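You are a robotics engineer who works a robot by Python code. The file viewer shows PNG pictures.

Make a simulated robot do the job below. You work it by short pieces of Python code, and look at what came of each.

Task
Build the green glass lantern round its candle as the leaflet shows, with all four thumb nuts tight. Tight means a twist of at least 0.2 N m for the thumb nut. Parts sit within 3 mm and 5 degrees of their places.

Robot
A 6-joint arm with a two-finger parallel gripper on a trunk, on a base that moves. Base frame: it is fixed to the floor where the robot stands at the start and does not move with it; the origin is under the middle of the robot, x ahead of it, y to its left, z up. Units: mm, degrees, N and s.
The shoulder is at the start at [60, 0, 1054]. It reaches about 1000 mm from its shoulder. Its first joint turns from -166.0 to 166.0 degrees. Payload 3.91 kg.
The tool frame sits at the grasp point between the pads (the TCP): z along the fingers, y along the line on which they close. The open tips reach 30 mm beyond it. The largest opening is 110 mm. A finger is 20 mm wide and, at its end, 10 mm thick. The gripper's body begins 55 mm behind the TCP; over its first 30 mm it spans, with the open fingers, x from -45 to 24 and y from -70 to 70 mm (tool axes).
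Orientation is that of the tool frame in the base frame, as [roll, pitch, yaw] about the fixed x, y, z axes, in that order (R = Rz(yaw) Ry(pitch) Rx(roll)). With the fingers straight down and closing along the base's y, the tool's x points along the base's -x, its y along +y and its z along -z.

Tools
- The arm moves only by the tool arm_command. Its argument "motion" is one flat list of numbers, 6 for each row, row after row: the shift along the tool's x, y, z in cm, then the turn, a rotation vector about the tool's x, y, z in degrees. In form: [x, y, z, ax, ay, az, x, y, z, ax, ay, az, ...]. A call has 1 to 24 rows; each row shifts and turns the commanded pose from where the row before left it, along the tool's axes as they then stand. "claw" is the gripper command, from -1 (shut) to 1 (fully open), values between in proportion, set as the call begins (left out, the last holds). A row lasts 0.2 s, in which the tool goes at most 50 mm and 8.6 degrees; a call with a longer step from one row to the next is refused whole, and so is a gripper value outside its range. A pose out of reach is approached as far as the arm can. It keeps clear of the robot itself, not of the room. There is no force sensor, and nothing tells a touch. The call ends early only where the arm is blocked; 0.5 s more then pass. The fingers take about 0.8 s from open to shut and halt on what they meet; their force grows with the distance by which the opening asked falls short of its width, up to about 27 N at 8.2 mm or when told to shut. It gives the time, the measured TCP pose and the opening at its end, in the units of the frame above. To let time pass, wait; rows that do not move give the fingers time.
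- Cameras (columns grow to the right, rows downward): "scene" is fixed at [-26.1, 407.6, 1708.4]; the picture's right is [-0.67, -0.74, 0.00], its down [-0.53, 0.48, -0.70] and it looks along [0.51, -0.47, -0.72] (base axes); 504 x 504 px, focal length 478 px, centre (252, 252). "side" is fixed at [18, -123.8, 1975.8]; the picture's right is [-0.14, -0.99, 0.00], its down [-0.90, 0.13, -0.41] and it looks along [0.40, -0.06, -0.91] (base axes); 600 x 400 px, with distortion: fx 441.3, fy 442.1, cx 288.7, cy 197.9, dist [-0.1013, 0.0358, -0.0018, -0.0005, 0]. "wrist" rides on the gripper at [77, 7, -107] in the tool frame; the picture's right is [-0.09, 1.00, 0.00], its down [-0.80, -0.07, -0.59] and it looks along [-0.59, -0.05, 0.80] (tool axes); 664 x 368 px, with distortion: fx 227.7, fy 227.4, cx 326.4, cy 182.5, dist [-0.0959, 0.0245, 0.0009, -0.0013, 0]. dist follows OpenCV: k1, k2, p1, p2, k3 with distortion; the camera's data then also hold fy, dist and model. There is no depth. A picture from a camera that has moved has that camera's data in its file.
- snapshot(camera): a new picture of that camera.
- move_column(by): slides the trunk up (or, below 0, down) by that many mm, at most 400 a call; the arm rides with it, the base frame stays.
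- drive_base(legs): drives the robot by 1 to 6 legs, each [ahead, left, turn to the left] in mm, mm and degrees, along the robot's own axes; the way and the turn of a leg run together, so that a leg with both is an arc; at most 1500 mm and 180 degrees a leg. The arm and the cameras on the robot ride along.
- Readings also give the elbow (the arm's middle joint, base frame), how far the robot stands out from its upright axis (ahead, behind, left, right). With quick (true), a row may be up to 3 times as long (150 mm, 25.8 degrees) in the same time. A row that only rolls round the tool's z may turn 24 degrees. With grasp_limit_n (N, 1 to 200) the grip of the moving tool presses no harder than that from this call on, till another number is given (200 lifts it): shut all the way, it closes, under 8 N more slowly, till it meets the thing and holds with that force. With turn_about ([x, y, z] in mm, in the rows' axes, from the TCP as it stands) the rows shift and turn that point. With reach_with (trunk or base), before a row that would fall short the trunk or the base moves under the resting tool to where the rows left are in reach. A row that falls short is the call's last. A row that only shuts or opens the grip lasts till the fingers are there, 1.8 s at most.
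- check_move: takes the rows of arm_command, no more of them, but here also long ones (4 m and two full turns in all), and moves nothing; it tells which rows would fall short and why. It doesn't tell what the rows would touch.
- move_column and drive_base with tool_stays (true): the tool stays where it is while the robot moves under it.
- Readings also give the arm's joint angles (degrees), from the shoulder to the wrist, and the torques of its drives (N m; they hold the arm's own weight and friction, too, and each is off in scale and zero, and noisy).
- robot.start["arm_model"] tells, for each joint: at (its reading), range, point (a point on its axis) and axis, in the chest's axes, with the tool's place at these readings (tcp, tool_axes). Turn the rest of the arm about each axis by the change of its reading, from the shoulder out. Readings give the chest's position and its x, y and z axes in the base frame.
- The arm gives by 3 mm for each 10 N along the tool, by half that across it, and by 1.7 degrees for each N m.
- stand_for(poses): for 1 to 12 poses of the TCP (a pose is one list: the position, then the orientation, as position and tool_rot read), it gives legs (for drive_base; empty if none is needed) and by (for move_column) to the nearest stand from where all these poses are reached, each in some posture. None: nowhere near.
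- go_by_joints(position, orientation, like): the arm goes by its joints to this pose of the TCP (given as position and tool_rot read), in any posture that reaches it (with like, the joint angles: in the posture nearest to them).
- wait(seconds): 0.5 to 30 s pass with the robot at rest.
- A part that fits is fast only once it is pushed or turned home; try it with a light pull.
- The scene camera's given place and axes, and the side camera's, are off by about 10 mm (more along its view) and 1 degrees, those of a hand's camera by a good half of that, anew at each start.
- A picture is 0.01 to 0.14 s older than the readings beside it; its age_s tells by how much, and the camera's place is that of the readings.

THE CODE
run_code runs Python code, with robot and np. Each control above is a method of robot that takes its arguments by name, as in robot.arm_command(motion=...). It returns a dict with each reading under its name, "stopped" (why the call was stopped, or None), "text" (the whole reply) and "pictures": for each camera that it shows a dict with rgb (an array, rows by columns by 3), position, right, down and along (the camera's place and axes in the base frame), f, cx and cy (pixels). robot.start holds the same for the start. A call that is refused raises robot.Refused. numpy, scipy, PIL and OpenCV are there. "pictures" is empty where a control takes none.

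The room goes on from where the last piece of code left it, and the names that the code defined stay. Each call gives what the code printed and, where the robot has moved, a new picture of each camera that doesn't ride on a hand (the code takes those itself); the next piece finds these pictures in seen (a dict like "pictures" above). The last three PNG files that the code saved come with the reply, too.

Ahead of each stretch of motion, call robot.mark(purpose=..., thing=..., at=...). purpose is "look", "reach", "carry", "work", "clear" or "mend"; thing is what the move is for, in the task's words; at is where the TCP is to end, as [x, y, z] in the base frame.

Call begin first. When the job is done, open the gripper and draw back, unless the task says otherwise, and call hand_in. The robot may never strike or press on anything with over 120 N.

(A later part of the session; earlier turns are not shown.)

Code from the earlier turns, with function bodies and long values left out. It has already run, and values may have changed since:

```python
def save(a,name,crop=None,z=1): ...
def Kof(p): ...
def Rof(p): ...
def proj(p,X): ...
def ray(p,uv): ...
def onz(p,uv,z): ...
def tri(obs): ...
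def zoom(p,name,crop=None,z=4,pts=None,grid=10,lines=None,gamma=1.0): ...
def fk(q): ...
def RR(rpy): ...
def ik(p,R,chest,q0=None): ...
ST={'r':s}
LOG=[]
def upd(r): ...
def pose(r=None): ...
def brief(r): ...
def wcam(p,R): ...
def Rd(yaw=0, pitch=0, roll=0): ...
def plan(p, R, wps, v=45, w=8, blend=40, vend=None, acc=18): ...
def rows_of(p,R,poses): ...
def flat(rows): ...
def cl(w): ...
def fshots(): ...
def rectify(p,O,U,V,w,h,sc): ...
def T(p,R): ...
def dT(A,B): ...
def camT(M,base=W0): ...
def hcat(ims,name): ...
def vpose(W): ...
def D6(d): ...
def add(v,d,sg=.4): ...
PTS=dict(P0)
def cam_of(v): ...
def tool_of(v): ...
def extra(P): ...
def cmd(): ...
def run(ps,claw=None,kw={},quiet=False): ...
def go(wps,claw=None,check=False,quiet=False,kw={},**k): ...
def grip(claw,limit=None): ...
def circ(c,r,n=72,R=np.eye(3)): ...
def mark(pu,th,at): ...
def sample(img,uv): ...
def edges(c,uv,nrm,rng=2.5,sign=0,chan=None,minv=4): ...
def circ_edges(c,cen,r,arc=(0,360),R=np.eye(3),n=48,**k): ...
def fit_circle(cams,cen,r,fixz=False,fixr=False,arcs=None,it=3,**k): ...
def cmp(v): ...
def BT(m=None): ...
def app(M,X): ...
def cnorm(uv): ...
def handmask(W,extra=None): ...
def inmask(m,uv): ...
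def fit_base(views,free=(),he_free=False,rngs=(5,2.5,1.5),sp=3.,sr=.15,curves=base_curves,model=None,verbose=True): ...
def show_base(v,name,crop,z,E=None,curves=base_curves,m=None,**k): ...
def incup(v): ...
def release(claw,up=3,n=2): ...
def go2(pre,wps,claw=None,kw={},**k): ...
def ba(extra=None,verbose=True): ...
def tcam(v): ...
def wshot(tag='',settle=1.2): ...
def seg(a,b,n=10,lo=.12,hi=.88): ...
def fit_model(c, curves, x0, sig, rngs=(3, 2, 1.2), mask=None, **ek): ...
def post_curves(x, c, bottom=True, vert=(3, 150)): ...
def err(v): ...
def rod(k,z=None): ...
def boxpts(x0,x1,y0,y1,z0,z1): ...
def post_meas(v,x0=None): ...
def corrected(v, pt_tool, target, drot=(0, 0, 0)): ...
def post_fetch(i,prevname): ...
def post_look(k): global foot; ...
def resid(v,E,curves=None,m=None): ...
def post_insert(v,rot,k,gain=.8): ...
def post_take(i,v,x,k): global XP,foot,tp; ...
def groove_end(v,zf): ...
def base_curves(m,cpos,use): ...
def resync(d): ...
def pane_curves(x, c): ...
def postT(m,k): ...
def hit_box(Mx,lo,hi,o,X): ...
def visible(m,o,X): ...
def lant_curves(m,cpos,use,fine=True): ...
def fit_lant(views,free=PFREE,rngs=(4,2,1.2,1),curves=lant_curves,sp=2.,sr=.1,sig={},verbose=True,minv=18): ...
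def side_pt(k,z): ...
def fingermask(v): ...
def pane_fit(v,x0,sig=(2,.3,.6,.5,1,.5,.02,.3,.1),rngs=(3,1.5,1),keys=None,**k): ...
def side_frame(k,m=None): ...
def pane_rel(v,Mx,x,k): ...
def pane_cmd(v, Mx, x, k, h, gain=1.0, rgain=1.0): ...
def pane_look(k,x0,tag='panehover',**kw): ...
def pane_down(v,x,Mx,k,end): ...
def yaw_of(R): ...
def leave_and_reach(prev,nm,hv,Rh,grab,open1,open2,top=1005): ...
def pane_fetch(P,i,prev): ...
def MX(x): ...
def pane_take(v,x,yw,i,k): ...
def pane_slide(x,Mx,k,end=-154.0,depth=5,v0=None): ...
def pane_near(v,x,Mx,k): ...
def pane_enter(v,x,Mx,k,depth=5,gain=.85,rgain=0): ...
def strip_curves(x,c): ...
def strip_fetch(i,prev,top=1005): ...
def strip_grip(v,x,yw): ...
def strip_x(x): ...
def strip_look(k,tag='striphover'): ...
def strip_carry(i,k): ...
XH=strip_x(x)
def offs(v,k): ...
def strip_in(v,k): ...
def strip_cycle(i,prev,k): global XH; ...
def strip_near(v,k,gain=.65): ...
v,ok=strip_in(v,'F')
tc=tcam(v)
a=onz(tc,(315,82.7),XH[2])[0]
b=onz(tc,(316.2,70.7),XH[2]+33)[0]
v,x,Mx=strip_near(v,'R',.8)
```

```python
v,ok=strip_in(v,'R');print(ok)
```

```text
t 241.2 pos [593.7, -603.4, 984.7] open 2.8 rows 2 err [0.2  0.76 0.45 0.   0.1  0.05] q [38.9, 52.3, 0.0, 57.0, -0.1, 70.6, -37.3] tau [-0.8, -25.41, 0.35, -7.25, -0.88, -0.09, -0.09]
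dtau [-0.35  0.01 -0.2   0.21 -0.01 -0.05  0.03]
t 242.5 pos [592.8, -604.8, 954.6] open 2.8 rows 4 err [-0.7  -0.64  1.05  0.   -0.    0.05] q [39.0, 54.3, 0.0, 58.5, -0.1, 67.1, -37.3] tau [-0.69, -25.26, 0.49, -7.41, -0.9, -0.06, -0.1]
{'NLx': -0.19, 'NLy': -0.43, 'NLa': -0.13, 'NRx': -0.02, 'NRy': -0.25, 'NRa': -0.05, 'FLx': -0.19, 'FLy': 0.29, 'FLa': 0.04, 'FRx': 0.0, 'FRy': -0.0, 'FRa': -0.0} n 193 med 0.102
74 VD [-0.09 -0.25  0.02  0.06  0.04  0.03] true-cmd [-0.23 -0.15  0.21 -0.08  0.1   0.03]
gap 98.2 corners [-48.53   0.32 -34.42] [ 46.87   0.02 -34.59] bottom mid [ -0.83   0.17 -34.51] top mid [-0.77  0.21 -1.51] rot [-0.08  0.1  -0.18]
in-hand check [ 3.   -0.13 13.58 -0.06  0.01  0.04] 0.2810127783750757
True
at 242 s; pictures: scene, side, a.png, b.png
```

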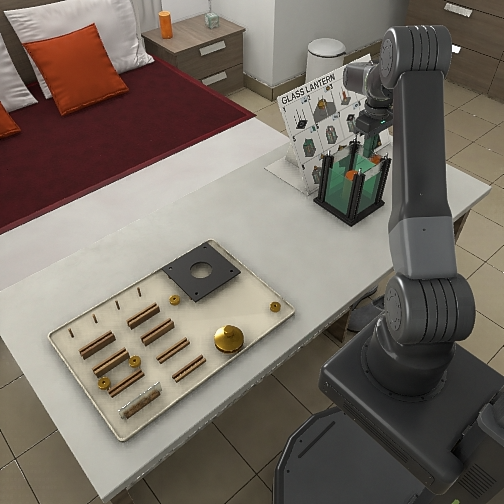

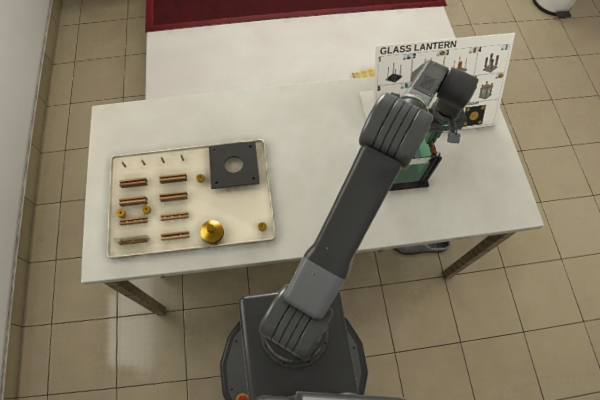

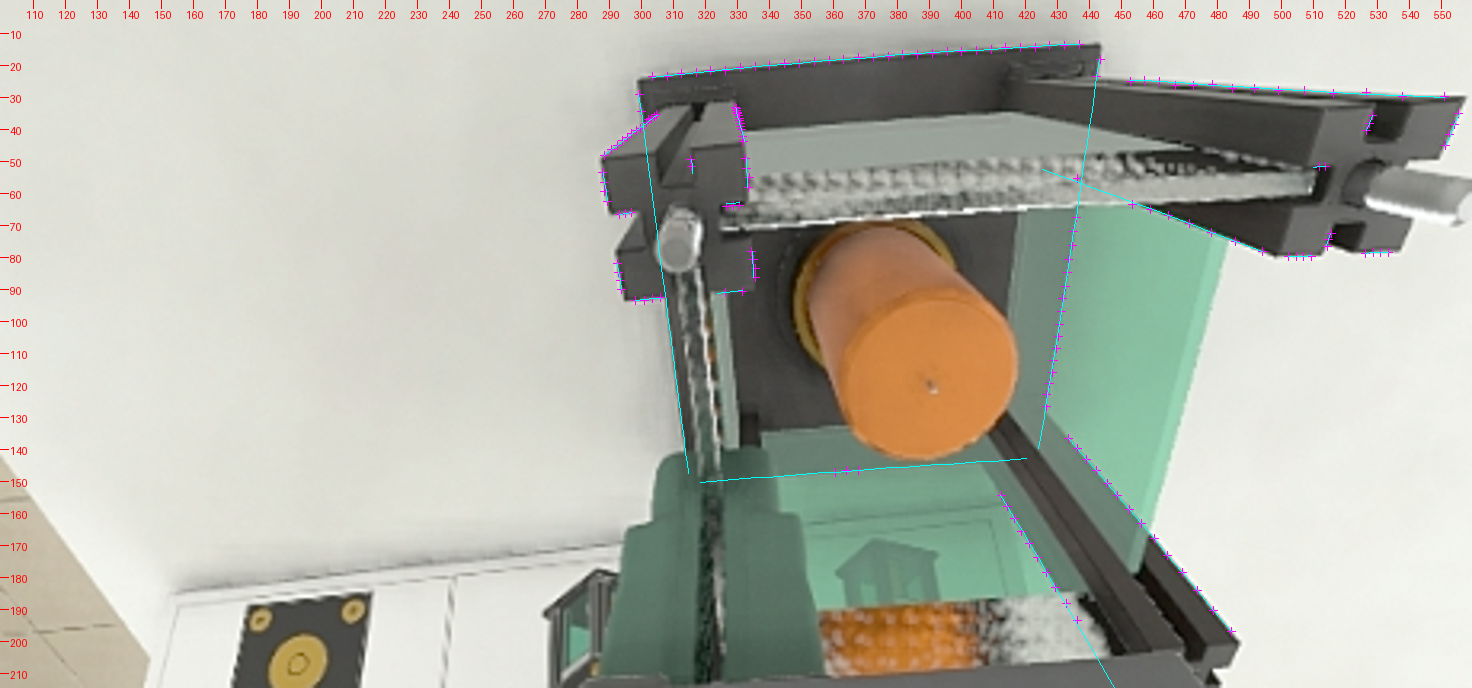

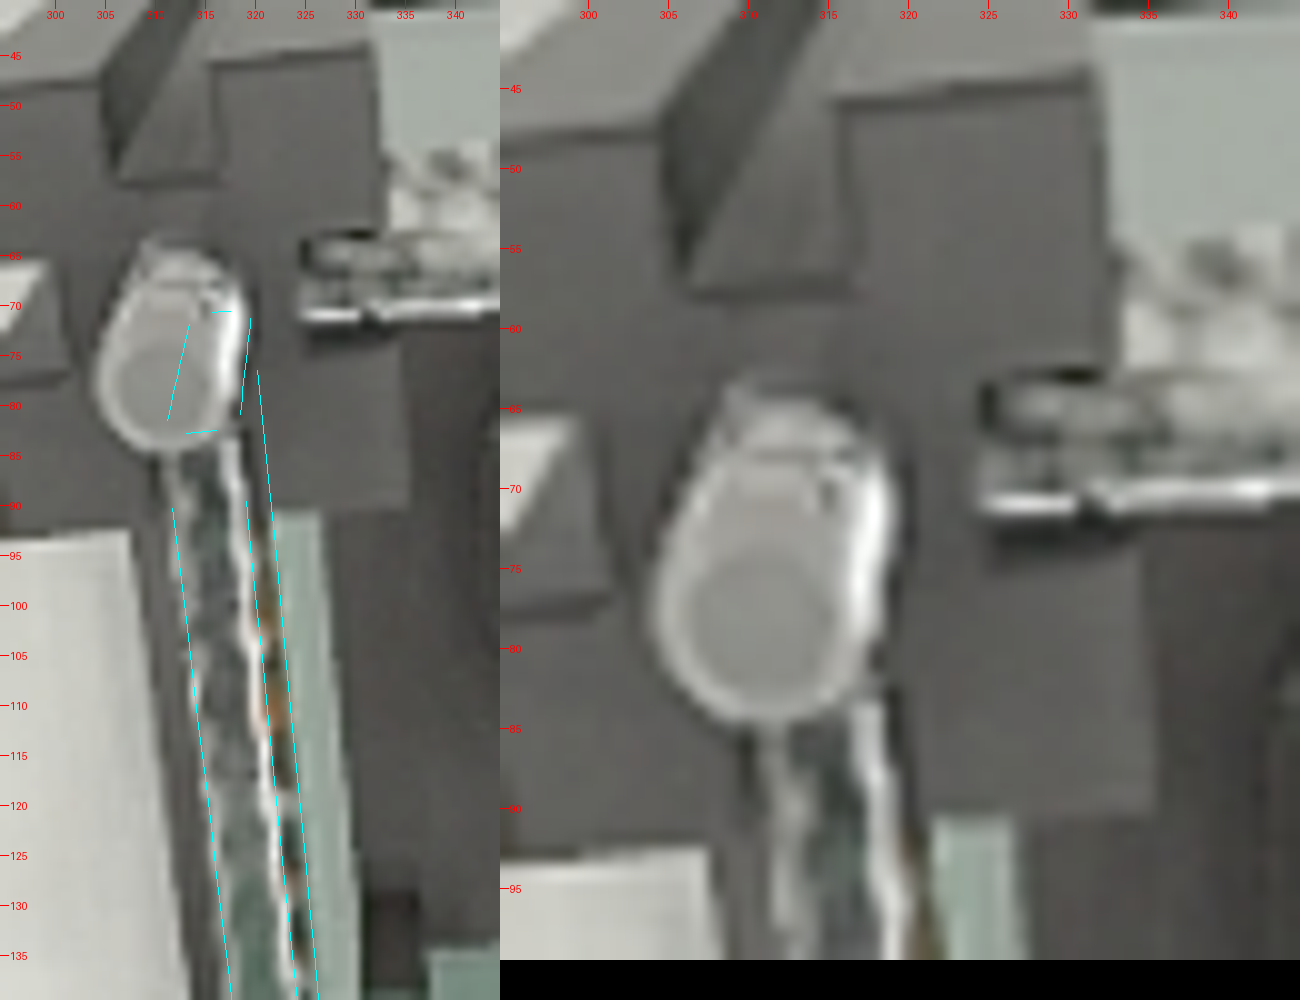

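```python
v,x,Mx=strip_cycle(4,'third grey strip','L')
```

```text
t 244.0 pos [591.6, -604.4, 999.8] open 17.7 rows 5 err [-1.9  -0.24 -0.2   0.    0.1   0.05] q [39.0, 51.4, 0.0, 56.0, -0.1, 72.6, -37.3] tau [-0.56, -25.22, 0.51, -7.35, -0.86, 0.03, -0.11]
t 249.7 pos [467.7, 263.0, 865.5] open 23.9 rows 23 err [ 0.72  1.35 -2.5  -0.2   0.   -0.11] q [-58.9, 51.3, 0.0, 83.8, -0.1, 45.1, -30.4] tau [-0.2, -22.01, 0.32, -4.27, -0.66, -0.11, -0.14]
fourth grey strip [464.25 264.58 814.05  -0.01  -0.    -0.56  47.7   33.     1.96] 0.19775697139141563 tool [467.53 262.12 866.68]
t 252.1 pos [462.2, 265.6, 826.2] open 2.8 rows 1 err [-1.49  0.69 -2.6  -0.3   0.01 -0.12] q [-59.6, 55.5, 0.0, 84.1, -0.3, 40.5, -29.1] tau [-0.54, -23.21, 0.56, -3.87, -0.58, -0.07, -0.08]
[ 1.64  0.15 11.9   0.45 -0.09  0.08 47.7  32.95  1.81] 0.2399464444047569
t 257.6 pos [594.8, -493.3, 1008.7] open 2.8 rows 22 err [-0.62  1.07 -0.88 -0.01 -0.2   0.25] q [30.2, 42.2, 0.0, 71.7, 0.1, 65.8, -28.7] tau [-0.74, -22.26, 0.38, -6.52, -0.89, -0.08, -0.06]
{'NLx': -0.42, 'NLy': -0.35, 'NLa': -0.16, 'NRx': 0.01, 'NRy': -0.02, 'NRa': 0.57, 'FLx': -0.01, 'FLy': 0.3, 'FLa': -0.13, 'FRx': -0.21, 'FRy': 0.53, 'FRa': -0.38} n 254 med 0.104
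77 VD [ 0.09 -0.68  0.51 -0.05  0.01  0.07] true-cmd [-0.25  0.33 -0.91  0.   -0.25  0.15]
gap 98.6 corners [-47.22   0.69  21.84] [48.18  0.14 22.34] bottom mid [ 0.48  0.41 22.09] top mid [ 0.31  0.41 55.09] rot [ 0.01 -0.3  -0.33]
in-hand check [ 1.6  -0.04 11.9  -0.09 -0.09  0.12] 0.16045232515717028
at 258 s; pictures: scene, side, c.png, a.png, b.png
```

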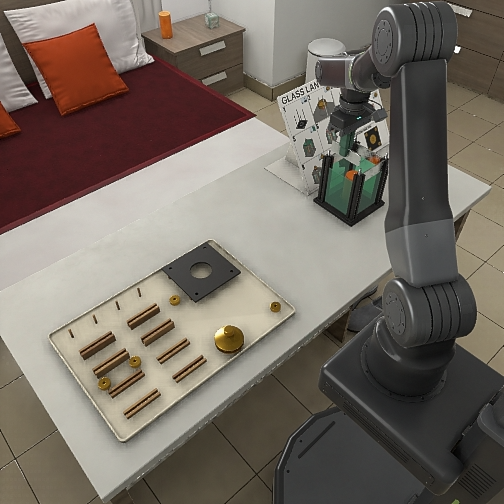

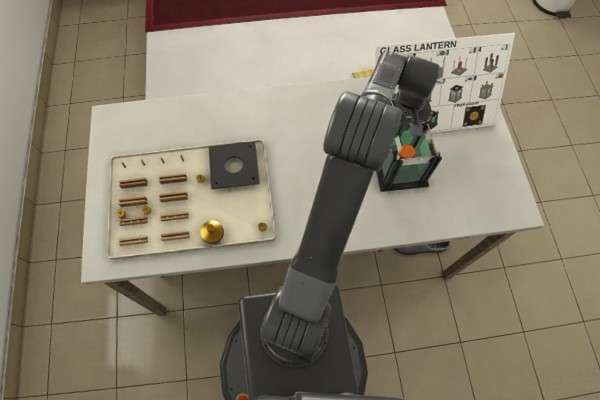

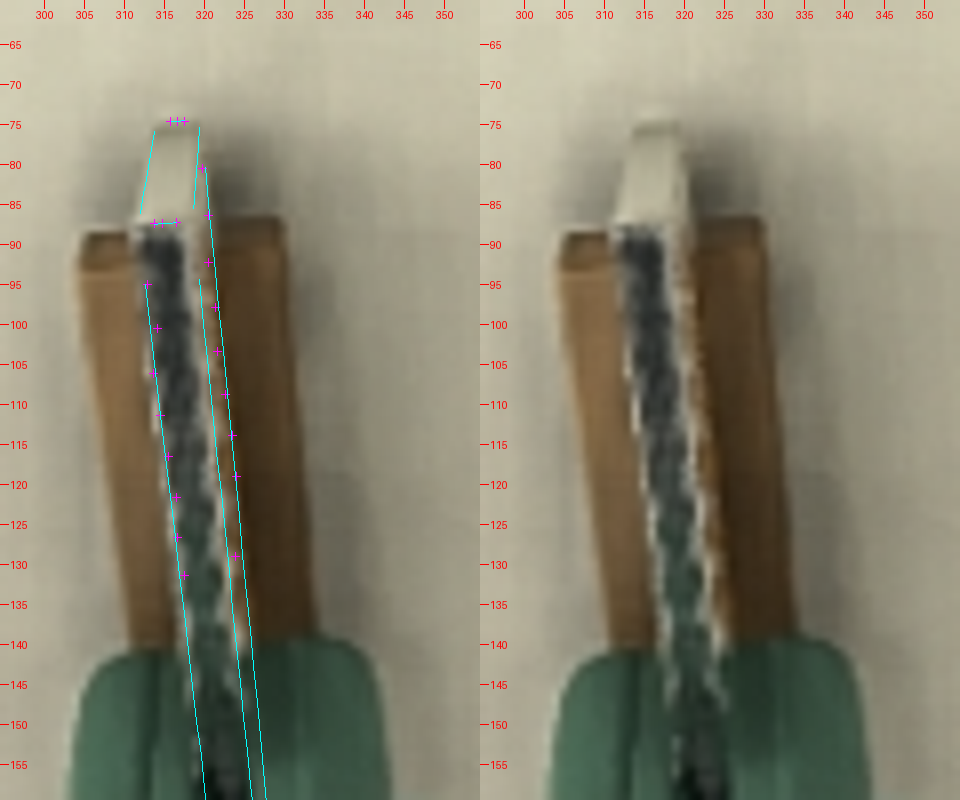

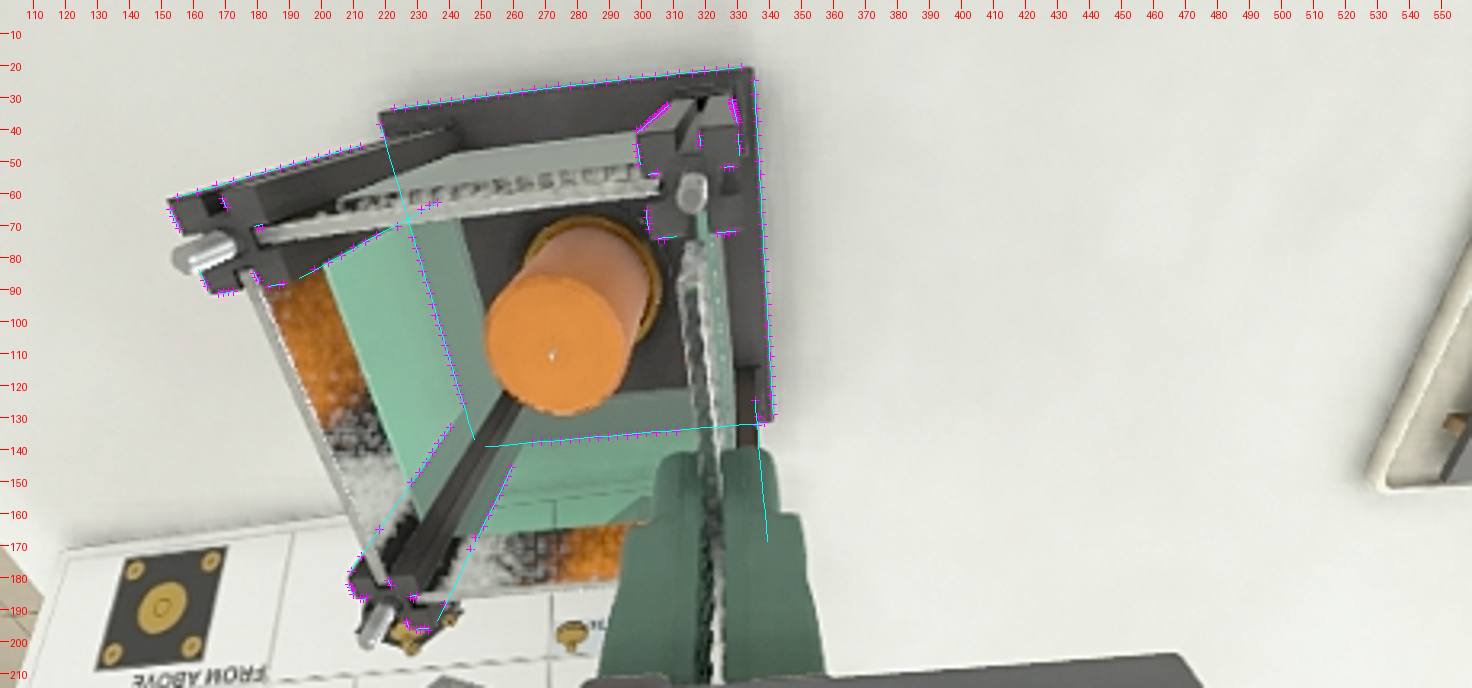

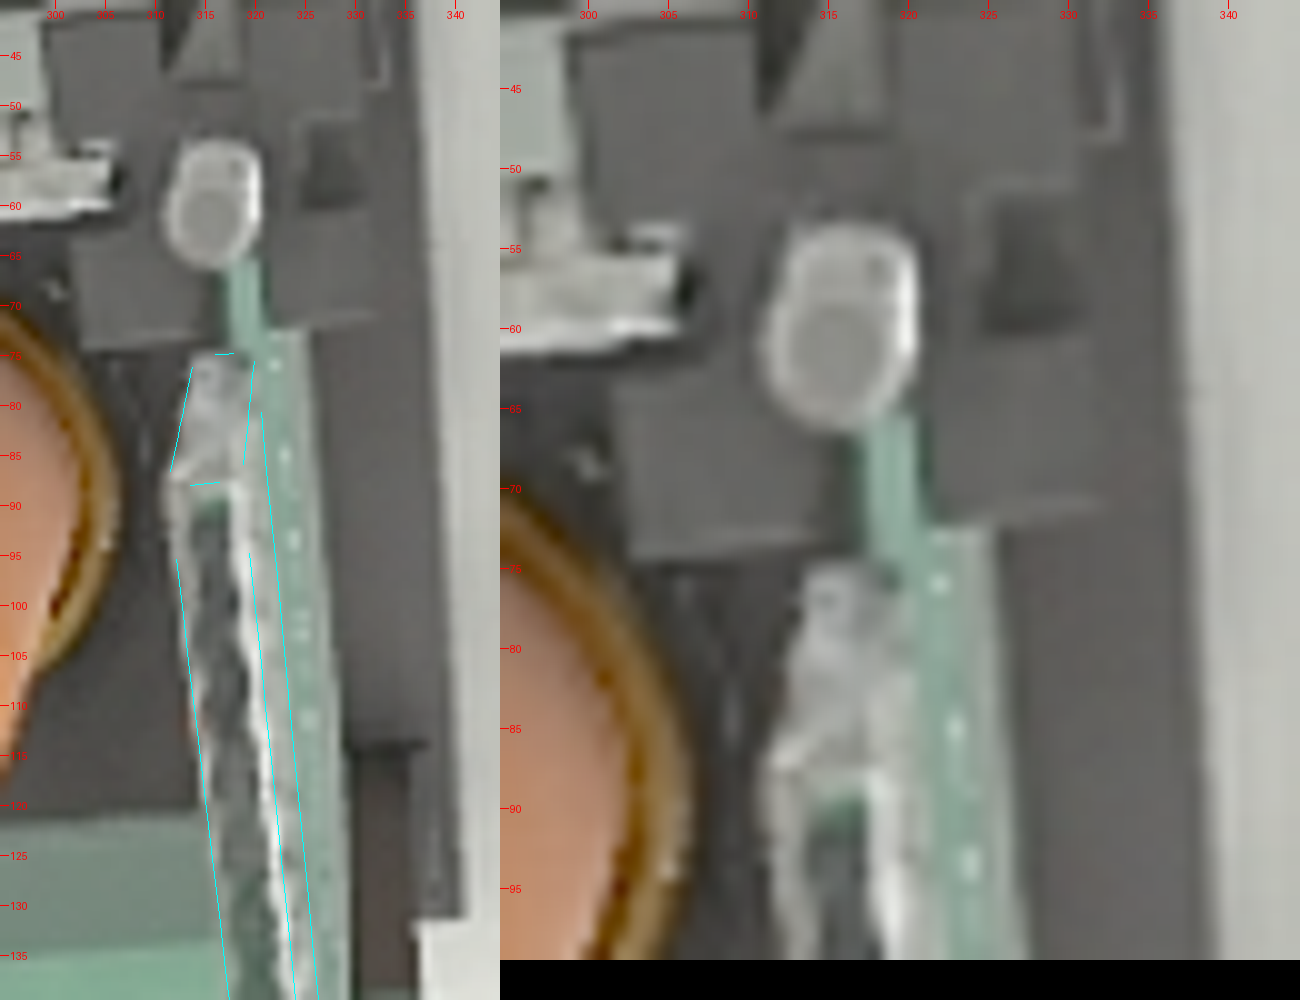

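```python
XH[0]=1.6
v,x,Mx=strip_near(v,'L',.7)
v,ok=strip_in(v,'L');print(ok)
```

```text
t 258.6 pos [592.6, -494.6, 989.2] open 2.8 rows 3 err [-2.59  0.05 -1.29 -0.01 -0.2   0.25] q [30.3, 43.6, 0.0, 72.7, 0.1, 63.4, -28.9] tau [-0.72, -22.64, 0.39, -6.36, -0.83, -0.11, -0.08]
{'NLx': -0.48, 'NLy': -0.21, 'NLa': 0.01, 'NRx': 0.05, 'NRy': 0.02, 'NRa': 0.57, 'FLx': -0.0, 'FLy': -0.0, 'FLa': 0.0, 'FRx': -0.22, 'FRy': 0.66, 'FRa': -0.37} n 223 med 0.104
78 VD [-0.12  0.28 -0.27  0.01  0.08  0.03] true-cmd [-0.96  0.41 -0.71  0.01 -0.21  0.15]
gap 98.6 corners [-48.33   0.28   2.99] [47.07  0.24  3.41] bottom mid [-0.63  0.26  3.2 ] top mid [-0.77  0.25 36.2 ] rot [ 0.02 -0.25 -0.03]
in-hand check [ 1.49 -0.17 11.9   0.   -0.02  0.29] 0.22128135705451163
t 259.4 pos [594.5, -494.9, 981.9] open 2.8 rows 2 err [-1.12 -0.05 -0.89 -0.01 -0.2   0.25] q [30.3, 44.3, 0.0, 72.8, 0.2, 62.5, -28.9] tau [-0.62, -22.03, 0.26, -6.66, -0.78, -0.01, -0.1]
dtau [ 0.1   0.61 -0.13 -0.3   0.05  0.1  -0.02]
t 260.4 pos [593.6, -495.2, 951.8] open 2.8 rows 4 err [-2.02 -0.35 -0.29 -0.   -0.1   0.15] q [30.4, 46.7, 0.0, 74.2, 0.0, 58.9, -28.9] tau [-1.24, -21.63, 0.59, -5.52, -0.72, -0.28, -0.06]
{'NLx': -0.21, 'NLy': -0.2, 'NLa': 0.0, 'NRx': 0.09, 'NRy': 0.17, 'NRa': 0.52, 'FLx': -0.0, 'FLy': -0.0, 'FLa': 0.0, 'FRx': 0.22, 'FRy': 0.27, 'FRa': 0.03} n 193 med 0.101
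79 VD [-1.15 -0.24 -0.1  -0.04 -0.06 -0.  ] true-cmd [-0.1  -0.69 -0.13  0.01 -0.19  0.15]
gap 98.4 corners [-47.14  -0.98 -34.82] [ 48.26  -1.02 -34.43] bottom mid [  0.56  -1.   -34.63] top mid [ 0.42 -1.01 -1.63] rot [ 0.01 -0.23 -0.02]
in-hand check [ 1.07 -0.03 11.9  -0.03 -0.02 -0.17] 0.16652445773419455
True
at 260 s; pictures: scene, side, a.png, b.png
```

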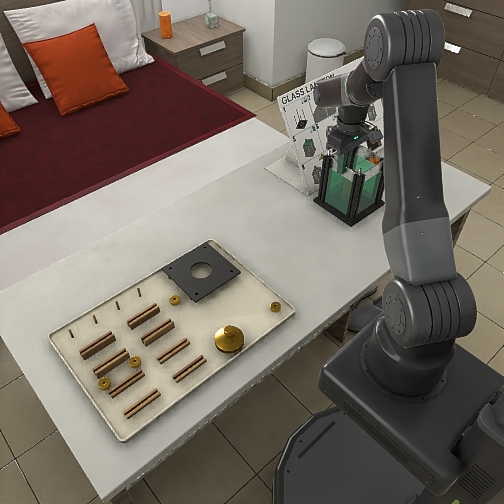

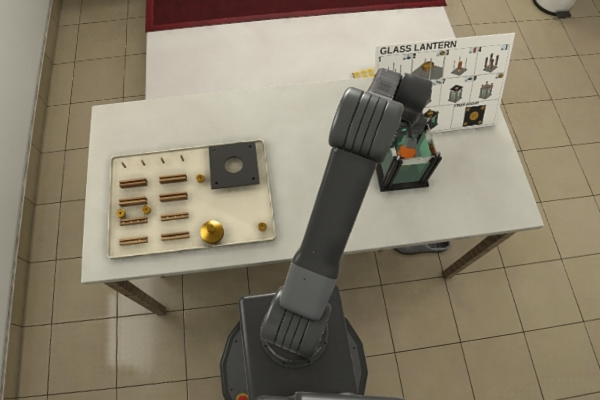

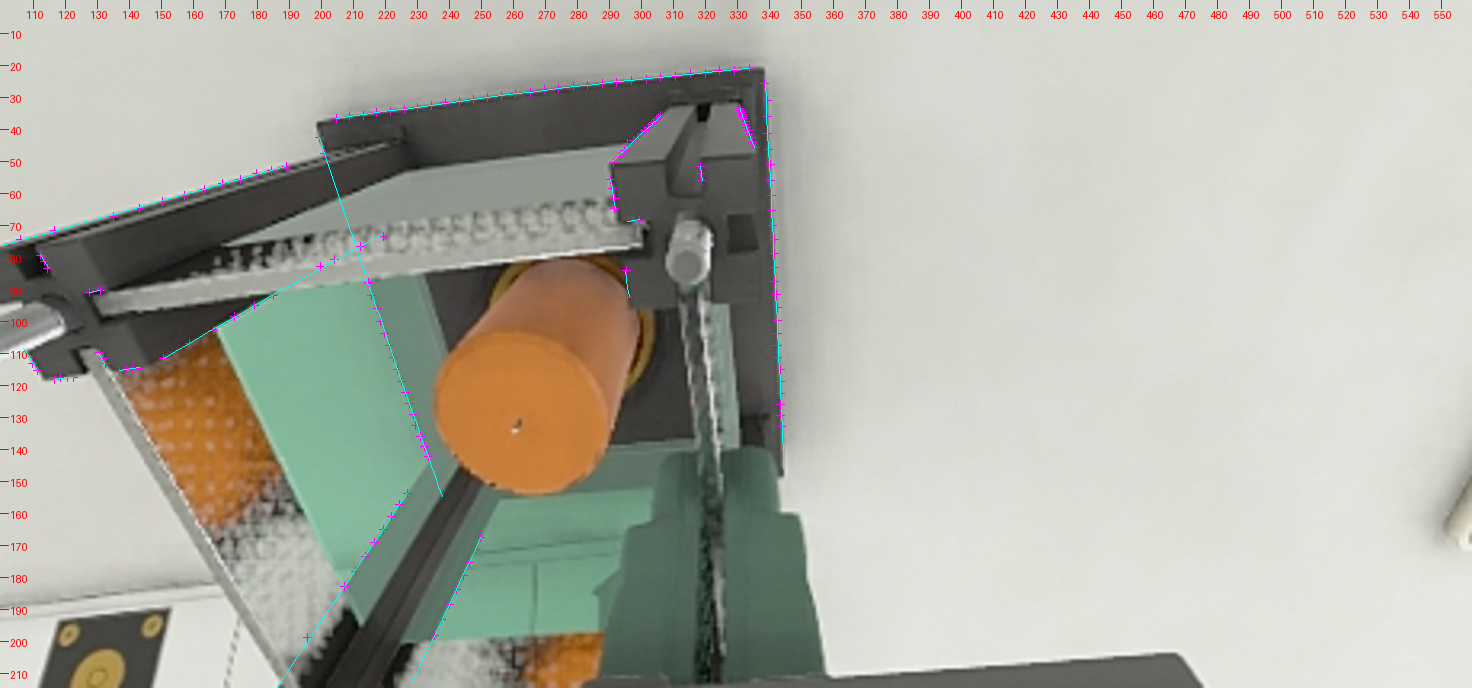

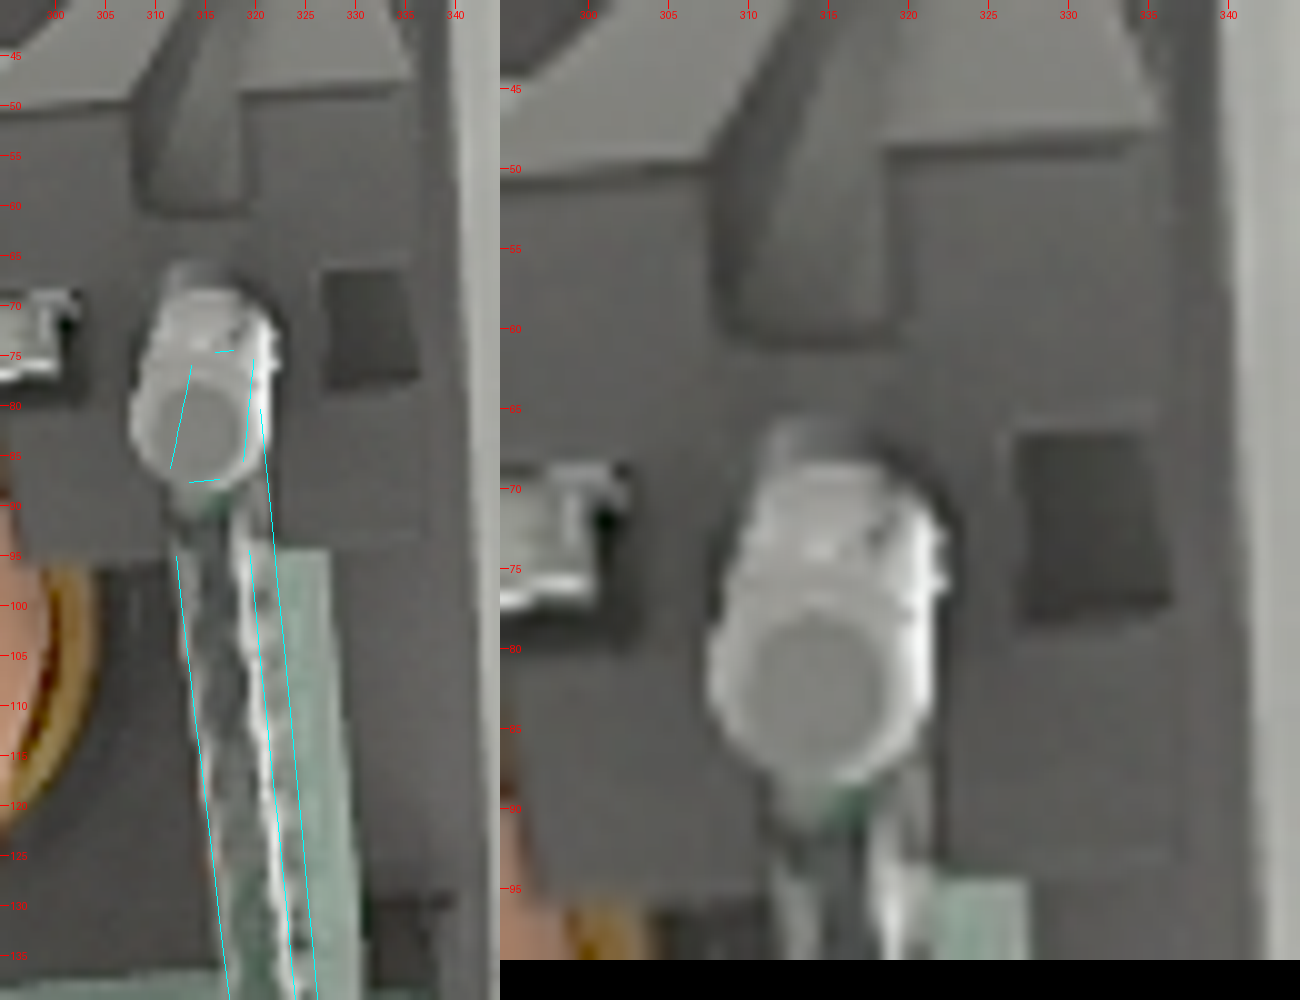

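```python
import inspect
p,R=cmd(); print(p, R)
print(pose())
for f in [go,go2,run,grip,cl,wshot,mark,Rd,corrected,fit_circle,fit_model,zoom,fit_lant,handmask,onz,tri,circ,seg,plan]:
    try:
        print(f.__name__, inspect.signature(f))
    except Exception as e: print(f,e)
print(list(ST.keys()))
print({k:np.round(v,1) for k,v in PTS.items()})
```

```text
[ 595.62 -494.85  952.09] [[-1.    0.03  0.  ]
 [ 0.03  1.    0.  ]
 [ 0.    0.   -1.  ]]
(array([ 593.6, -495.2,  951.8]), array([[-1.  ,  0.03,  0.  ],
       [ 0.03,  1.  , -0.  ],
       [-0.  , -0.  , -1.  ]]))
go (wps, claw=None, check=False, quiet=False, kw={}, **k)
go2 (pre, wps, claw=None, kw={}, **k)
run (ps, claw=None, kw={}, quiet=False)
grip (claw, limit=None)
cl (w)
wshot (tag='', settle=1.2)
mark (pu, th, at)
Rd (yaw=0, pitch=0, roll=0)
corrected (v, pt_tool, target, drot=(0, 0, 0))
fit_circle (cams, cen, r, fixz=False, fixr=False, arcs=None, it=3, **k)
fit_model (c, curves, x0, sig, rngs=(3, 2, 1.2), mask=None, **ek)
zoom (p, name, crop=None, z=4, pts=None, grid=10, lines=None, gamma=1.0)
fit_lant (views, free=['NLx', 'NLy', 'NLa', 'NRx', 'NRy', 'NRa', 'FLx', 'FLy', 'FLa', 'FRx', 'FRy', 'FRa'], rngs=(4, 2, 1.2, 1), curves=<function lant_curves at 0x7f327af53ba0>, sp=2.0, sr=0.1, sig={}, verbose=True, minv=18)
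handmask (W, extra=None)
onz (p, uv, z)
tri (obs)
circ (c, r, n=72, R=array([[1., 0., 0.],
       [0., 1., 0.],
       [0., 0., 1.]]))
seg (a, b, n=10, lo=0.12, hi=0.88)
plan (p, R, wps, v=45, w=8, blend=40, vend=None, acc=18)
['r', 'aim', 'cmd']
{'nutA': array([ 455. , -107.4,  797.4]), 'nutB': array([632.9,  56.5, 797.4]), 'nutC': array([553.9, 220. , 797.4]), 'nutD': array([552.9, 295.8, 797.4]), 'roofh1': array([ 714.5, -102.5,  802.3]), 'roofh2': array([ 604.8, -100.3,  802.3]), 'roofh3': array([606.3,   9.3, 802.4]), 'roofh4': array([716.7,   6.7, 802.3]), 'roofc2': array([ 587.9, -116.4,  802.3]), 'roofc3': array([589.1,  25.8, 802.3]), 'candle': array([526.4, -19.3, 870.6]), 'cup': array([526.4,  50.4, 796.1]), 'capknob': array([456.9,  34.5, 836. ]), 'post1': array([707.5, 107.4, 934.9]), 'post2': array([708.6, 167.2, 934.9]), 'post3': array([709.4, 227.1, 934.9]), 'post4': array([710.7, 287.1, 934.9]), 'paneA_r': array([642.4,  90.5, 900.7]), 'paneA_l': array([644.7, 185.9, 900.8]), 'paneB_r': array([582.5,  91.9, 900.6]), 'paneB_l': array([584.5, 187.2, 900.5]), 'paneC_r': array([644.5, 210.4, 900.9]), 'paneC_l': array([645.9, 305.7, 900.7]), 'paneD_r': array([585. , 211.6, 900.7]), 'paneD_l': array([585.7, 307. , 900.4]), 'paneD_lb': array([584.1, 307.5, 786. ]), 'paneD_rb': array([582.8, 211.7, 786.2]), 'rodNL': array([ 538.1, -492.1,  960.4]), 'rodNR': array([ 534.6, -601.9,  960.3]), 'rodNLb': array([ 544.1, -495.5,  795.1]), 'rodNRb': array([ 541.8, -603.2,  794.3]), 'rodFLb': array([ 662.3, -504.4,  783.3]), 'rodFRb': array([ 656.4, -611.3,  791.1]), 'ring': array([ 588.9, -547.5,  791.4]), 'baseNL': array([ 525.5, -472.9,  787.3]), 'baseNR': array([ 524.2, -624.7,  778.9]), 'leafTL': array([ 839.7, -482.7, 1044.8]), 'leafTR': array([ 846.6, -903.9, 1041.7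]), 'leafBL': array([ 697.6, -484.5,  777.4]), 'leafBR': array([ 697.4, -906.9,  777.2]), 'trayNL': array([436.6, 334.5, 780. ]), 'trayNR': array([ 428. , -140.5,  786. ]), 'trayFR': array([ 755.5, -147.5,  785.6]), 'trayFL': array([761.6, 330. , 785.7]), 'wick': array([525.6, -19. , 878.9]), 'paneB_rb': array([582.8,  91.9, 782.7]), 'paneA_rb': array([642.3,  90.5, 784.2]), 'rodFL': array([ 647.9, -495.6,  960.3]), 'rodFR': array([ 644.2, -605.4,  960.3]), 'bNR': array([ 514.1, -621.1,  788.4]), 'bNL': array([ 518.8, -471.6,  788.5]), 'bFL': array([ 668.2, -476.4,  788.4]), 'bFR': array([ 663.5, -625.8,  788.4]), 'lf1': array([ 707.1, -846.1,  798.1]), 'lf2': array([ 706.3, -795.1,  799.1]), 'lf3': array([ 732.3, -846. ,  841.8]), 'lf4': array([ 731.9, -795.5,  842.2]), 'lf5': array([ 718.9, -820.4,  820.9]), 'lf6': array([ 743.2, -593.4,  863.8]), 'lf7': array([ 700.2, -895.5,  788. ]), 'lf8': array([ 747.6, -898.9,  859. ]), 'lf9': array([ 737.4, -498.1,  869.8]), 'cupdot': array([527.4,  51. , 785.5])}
at 260 s; pictures: none, as the robot has not moved
```

```python
print(seen.keys())
S=cam_of('S'); 
fs=fshots()
print(type(fs), fs if not isinstance(fs,(dict,tuple,list)) else len(fs))
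# which earlier wrist views see the roof best
best=[]
for v in range(len(LOG)):
    try:
        c=cam_of(v)
        uv=proj(c,np.array([[661,-46.5,802.],[588,-116,802],[589,26,802],[733,-119,802],[734,24,802]]))
        d=np.linalg.norm(np.array(c['position'])-[661,-46.5,802])
        if (uv[:,0]>0).all() and (uv[:,0]<664).all() and (uv[:,1]>0).all() and (uv[:,1]<260).all() and np.dot(np.array([661,-46.5,802])-c['position'],c['along'])>0:
            best.append((round(d),v,np.round(uv[0]),np.round(c['position'])))
    except Exception as e: print(v,e)
for b in sorted(best,key=lambda b:b[0])[:12]: print(b)
```

```text
dict_keys(['scene', 'side'])
<class 'tuple'> 2
(251, 4, array([134., 165.]), array([471.,  -5., 960.]))
(286, 3, array([189., 149.]), array([ 477.,   -7., 1017.]))
(313, 10, array([315., 209.]), array([ 449.,   -5., 1028.]))
(382, 2, array([283., 160.]), array([ 455.,   -9., 1122.]))
(607, 38, array([572.,  95.]), array([ 513., -484., 1196.]))
(637, 34, array([549., 118.]), array([ 461., -481., 1222.]))
(642, 33, array([544., 119.]), array([ 455., -479., 1229.]))
at 260 s; pictures: none, as the robot has not moved
```

```python
print(LOG[4].keys())
for v,name in [(4,'a.png'),(3,'b.png')]:
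    c=cam_of(v)
    uv=proj(c,np.array([[588,-116,802.],[589,26,802],[733,-119,802],[734,24,802],[588,-116,775],[589,26,775]]))
    lo=np.maximum(uv.min(0)-25,0).astype(int); hi=(uv.max(0)+25).astype(int)
    print(lo,hi)
    zoom(c,name,(lo[0],lo[1],hi[0],hi[1]),5,gamma=0.7,grid=0)
c=cam_of('S'); uv=proj(c,np.array([[588,-116,802.],[589,26,802],[733,-119,802],[734,24,802]])); print(uv)
print(fs[0].keys() if isinstance(fs[0],dict) else type(fs[0]))
lo=np.maximum(uv.min(0)-45,0).astype(int); hi=(uv.max(0)+45).astype(int)
zoom(fs[0],'c.png',(lo[0],lo[1],hi[0],hi[1]),6,gamma=0.8,grid=0)
```

```text
dict_keys(['position', 'right', 'down', 'along', 'f', 'cx', 'cy', 'fy', 'dist', 'model', 'age_s', 'rgb', 'tcp', 'tag', 'open', 'q', 'cmd'])
[0 0] [281 265]
[83 18] [309 240]
[[239.99 271.14]
 [195.04 301.01]
 [204.86 240.78]
 [160.47 267.32]]
dict_keys(['position', 'right', 'down', 'along', 'f', 'cx', 'cy', 'age_s', 'rgb'])
at 260 s; pictures: a.png, b.png, c.png
```

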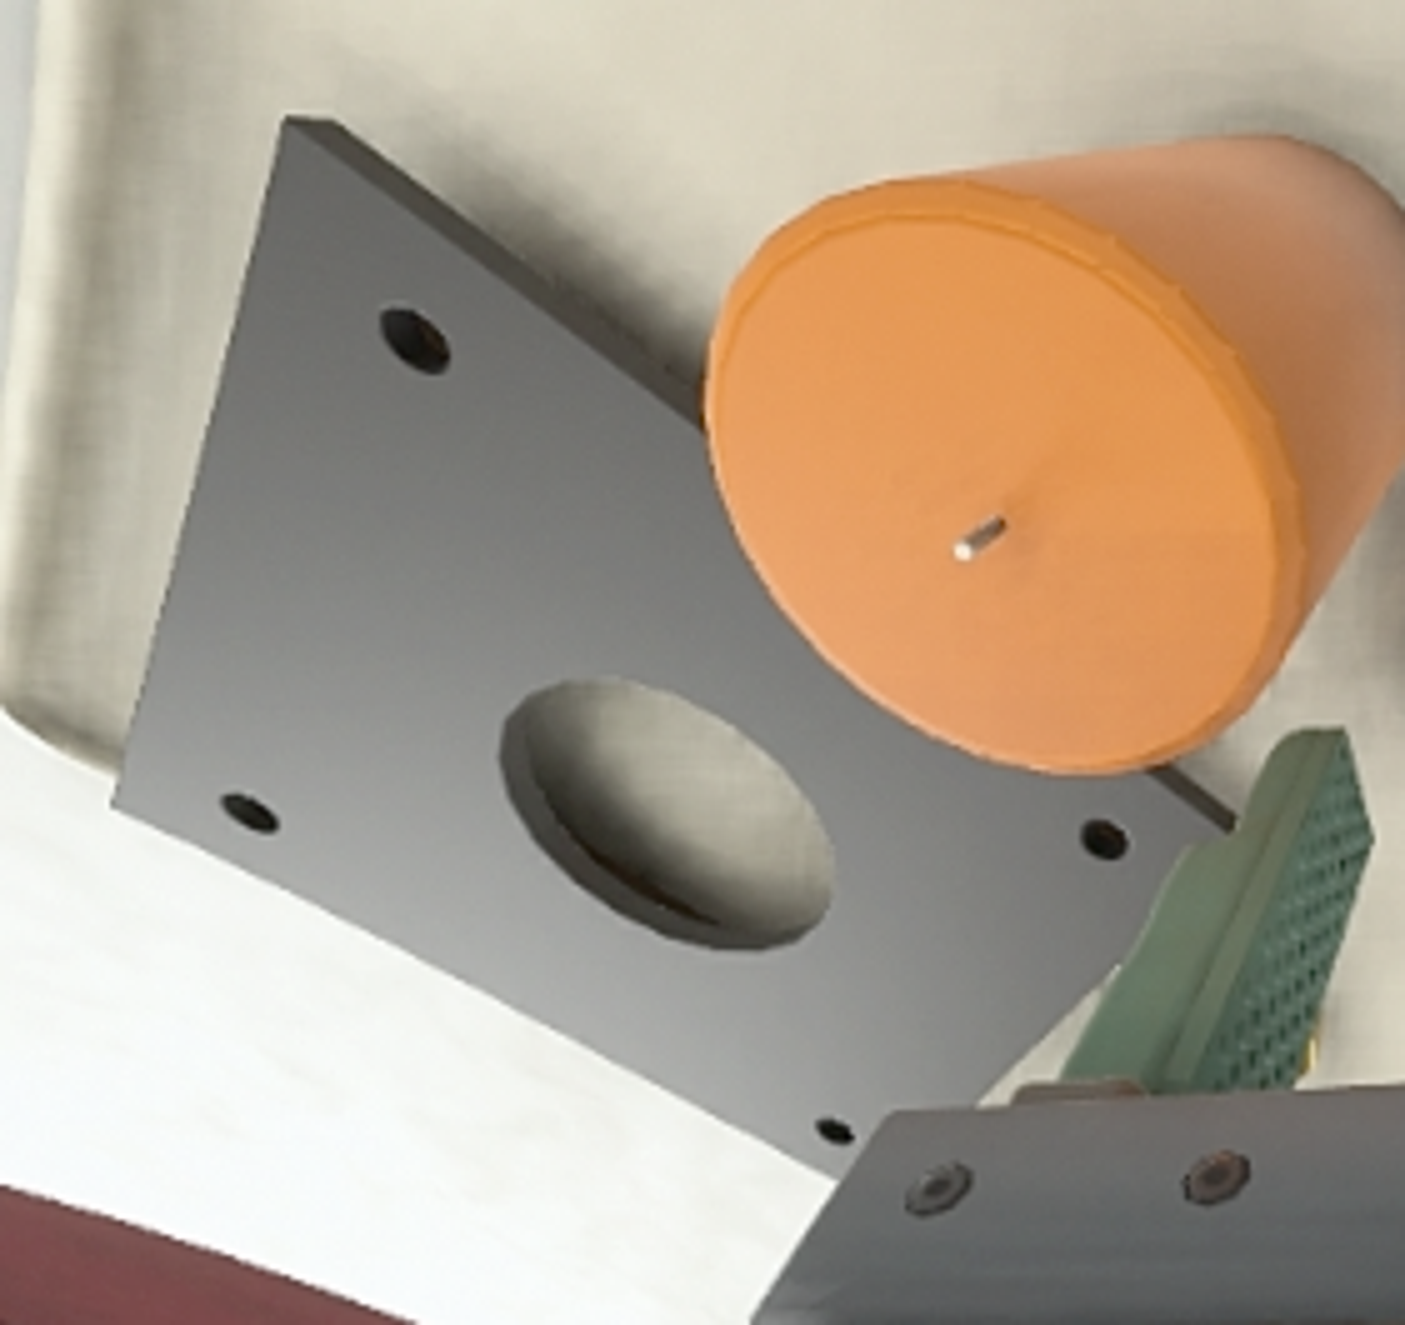

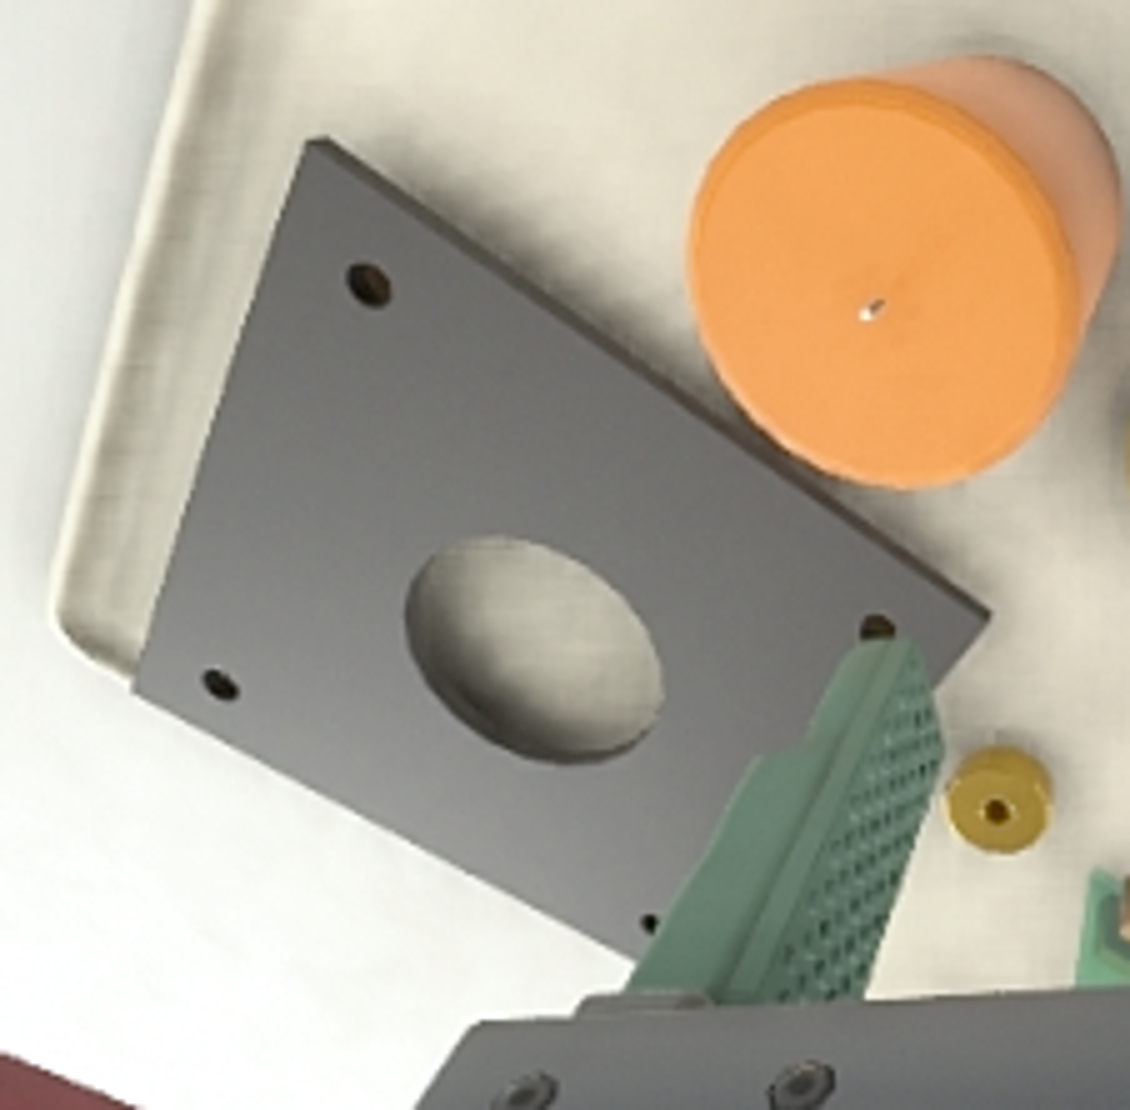

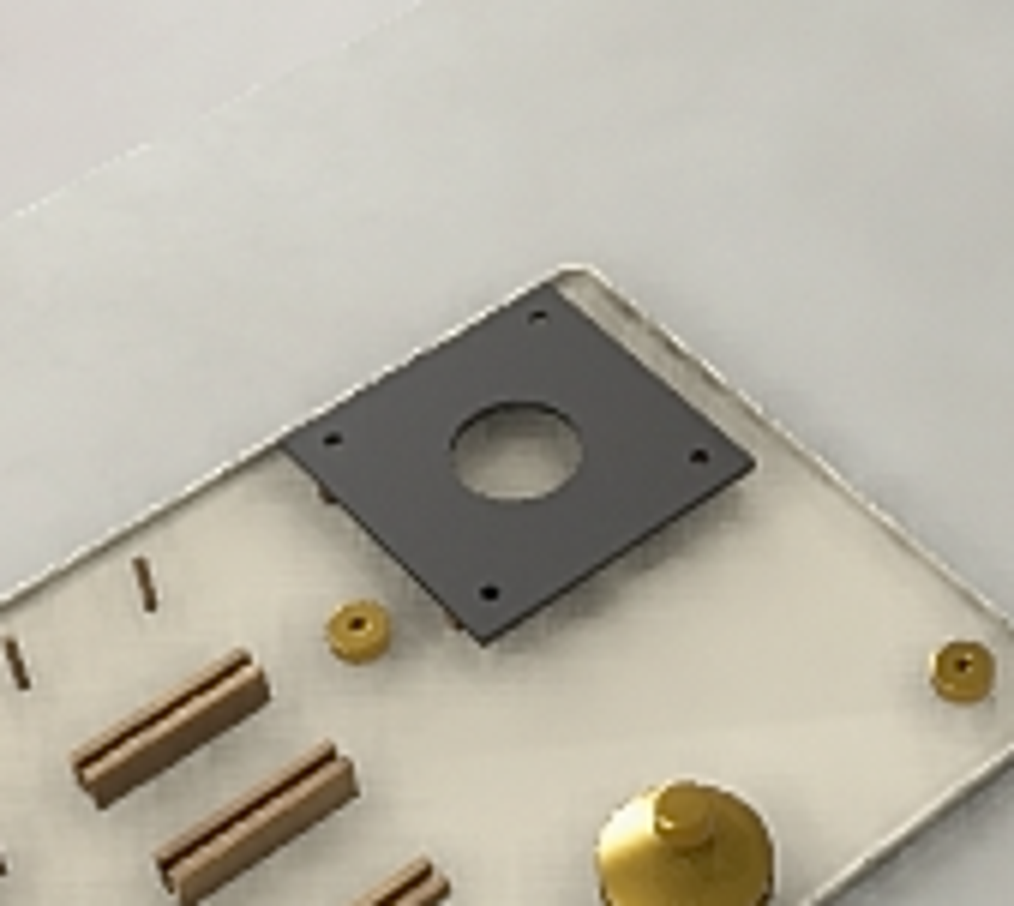

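```python
p,R=cmd()
mark('clear','fourth grey strip',[p[0],p[1],1010])
go2([(p+[0,0,1.5],R)]*2,[([p[0],p[1],1010],None)],claw=cl(18))
v=wshot('after strip L'); print(v)
zoom(cam_of(v),'a.png',(60,0,560,260),3,grid=0,gamma=0.8)
```

```text
t 262.2 pos [595.2, -494.8, 1008.7] open 18.1 rows 6 err [-0.42  0.05 -1.3  -0.   -0.1   0.15] q [30.3, 42.4, 0.0, 71.3, 0.1, 66.2, -28.8] tau [-1.15, -21.91, 0.59, -6.73, -0.83, -0.08, -0.08]
80
at 262 s; pictures: scene, side, a.png
```

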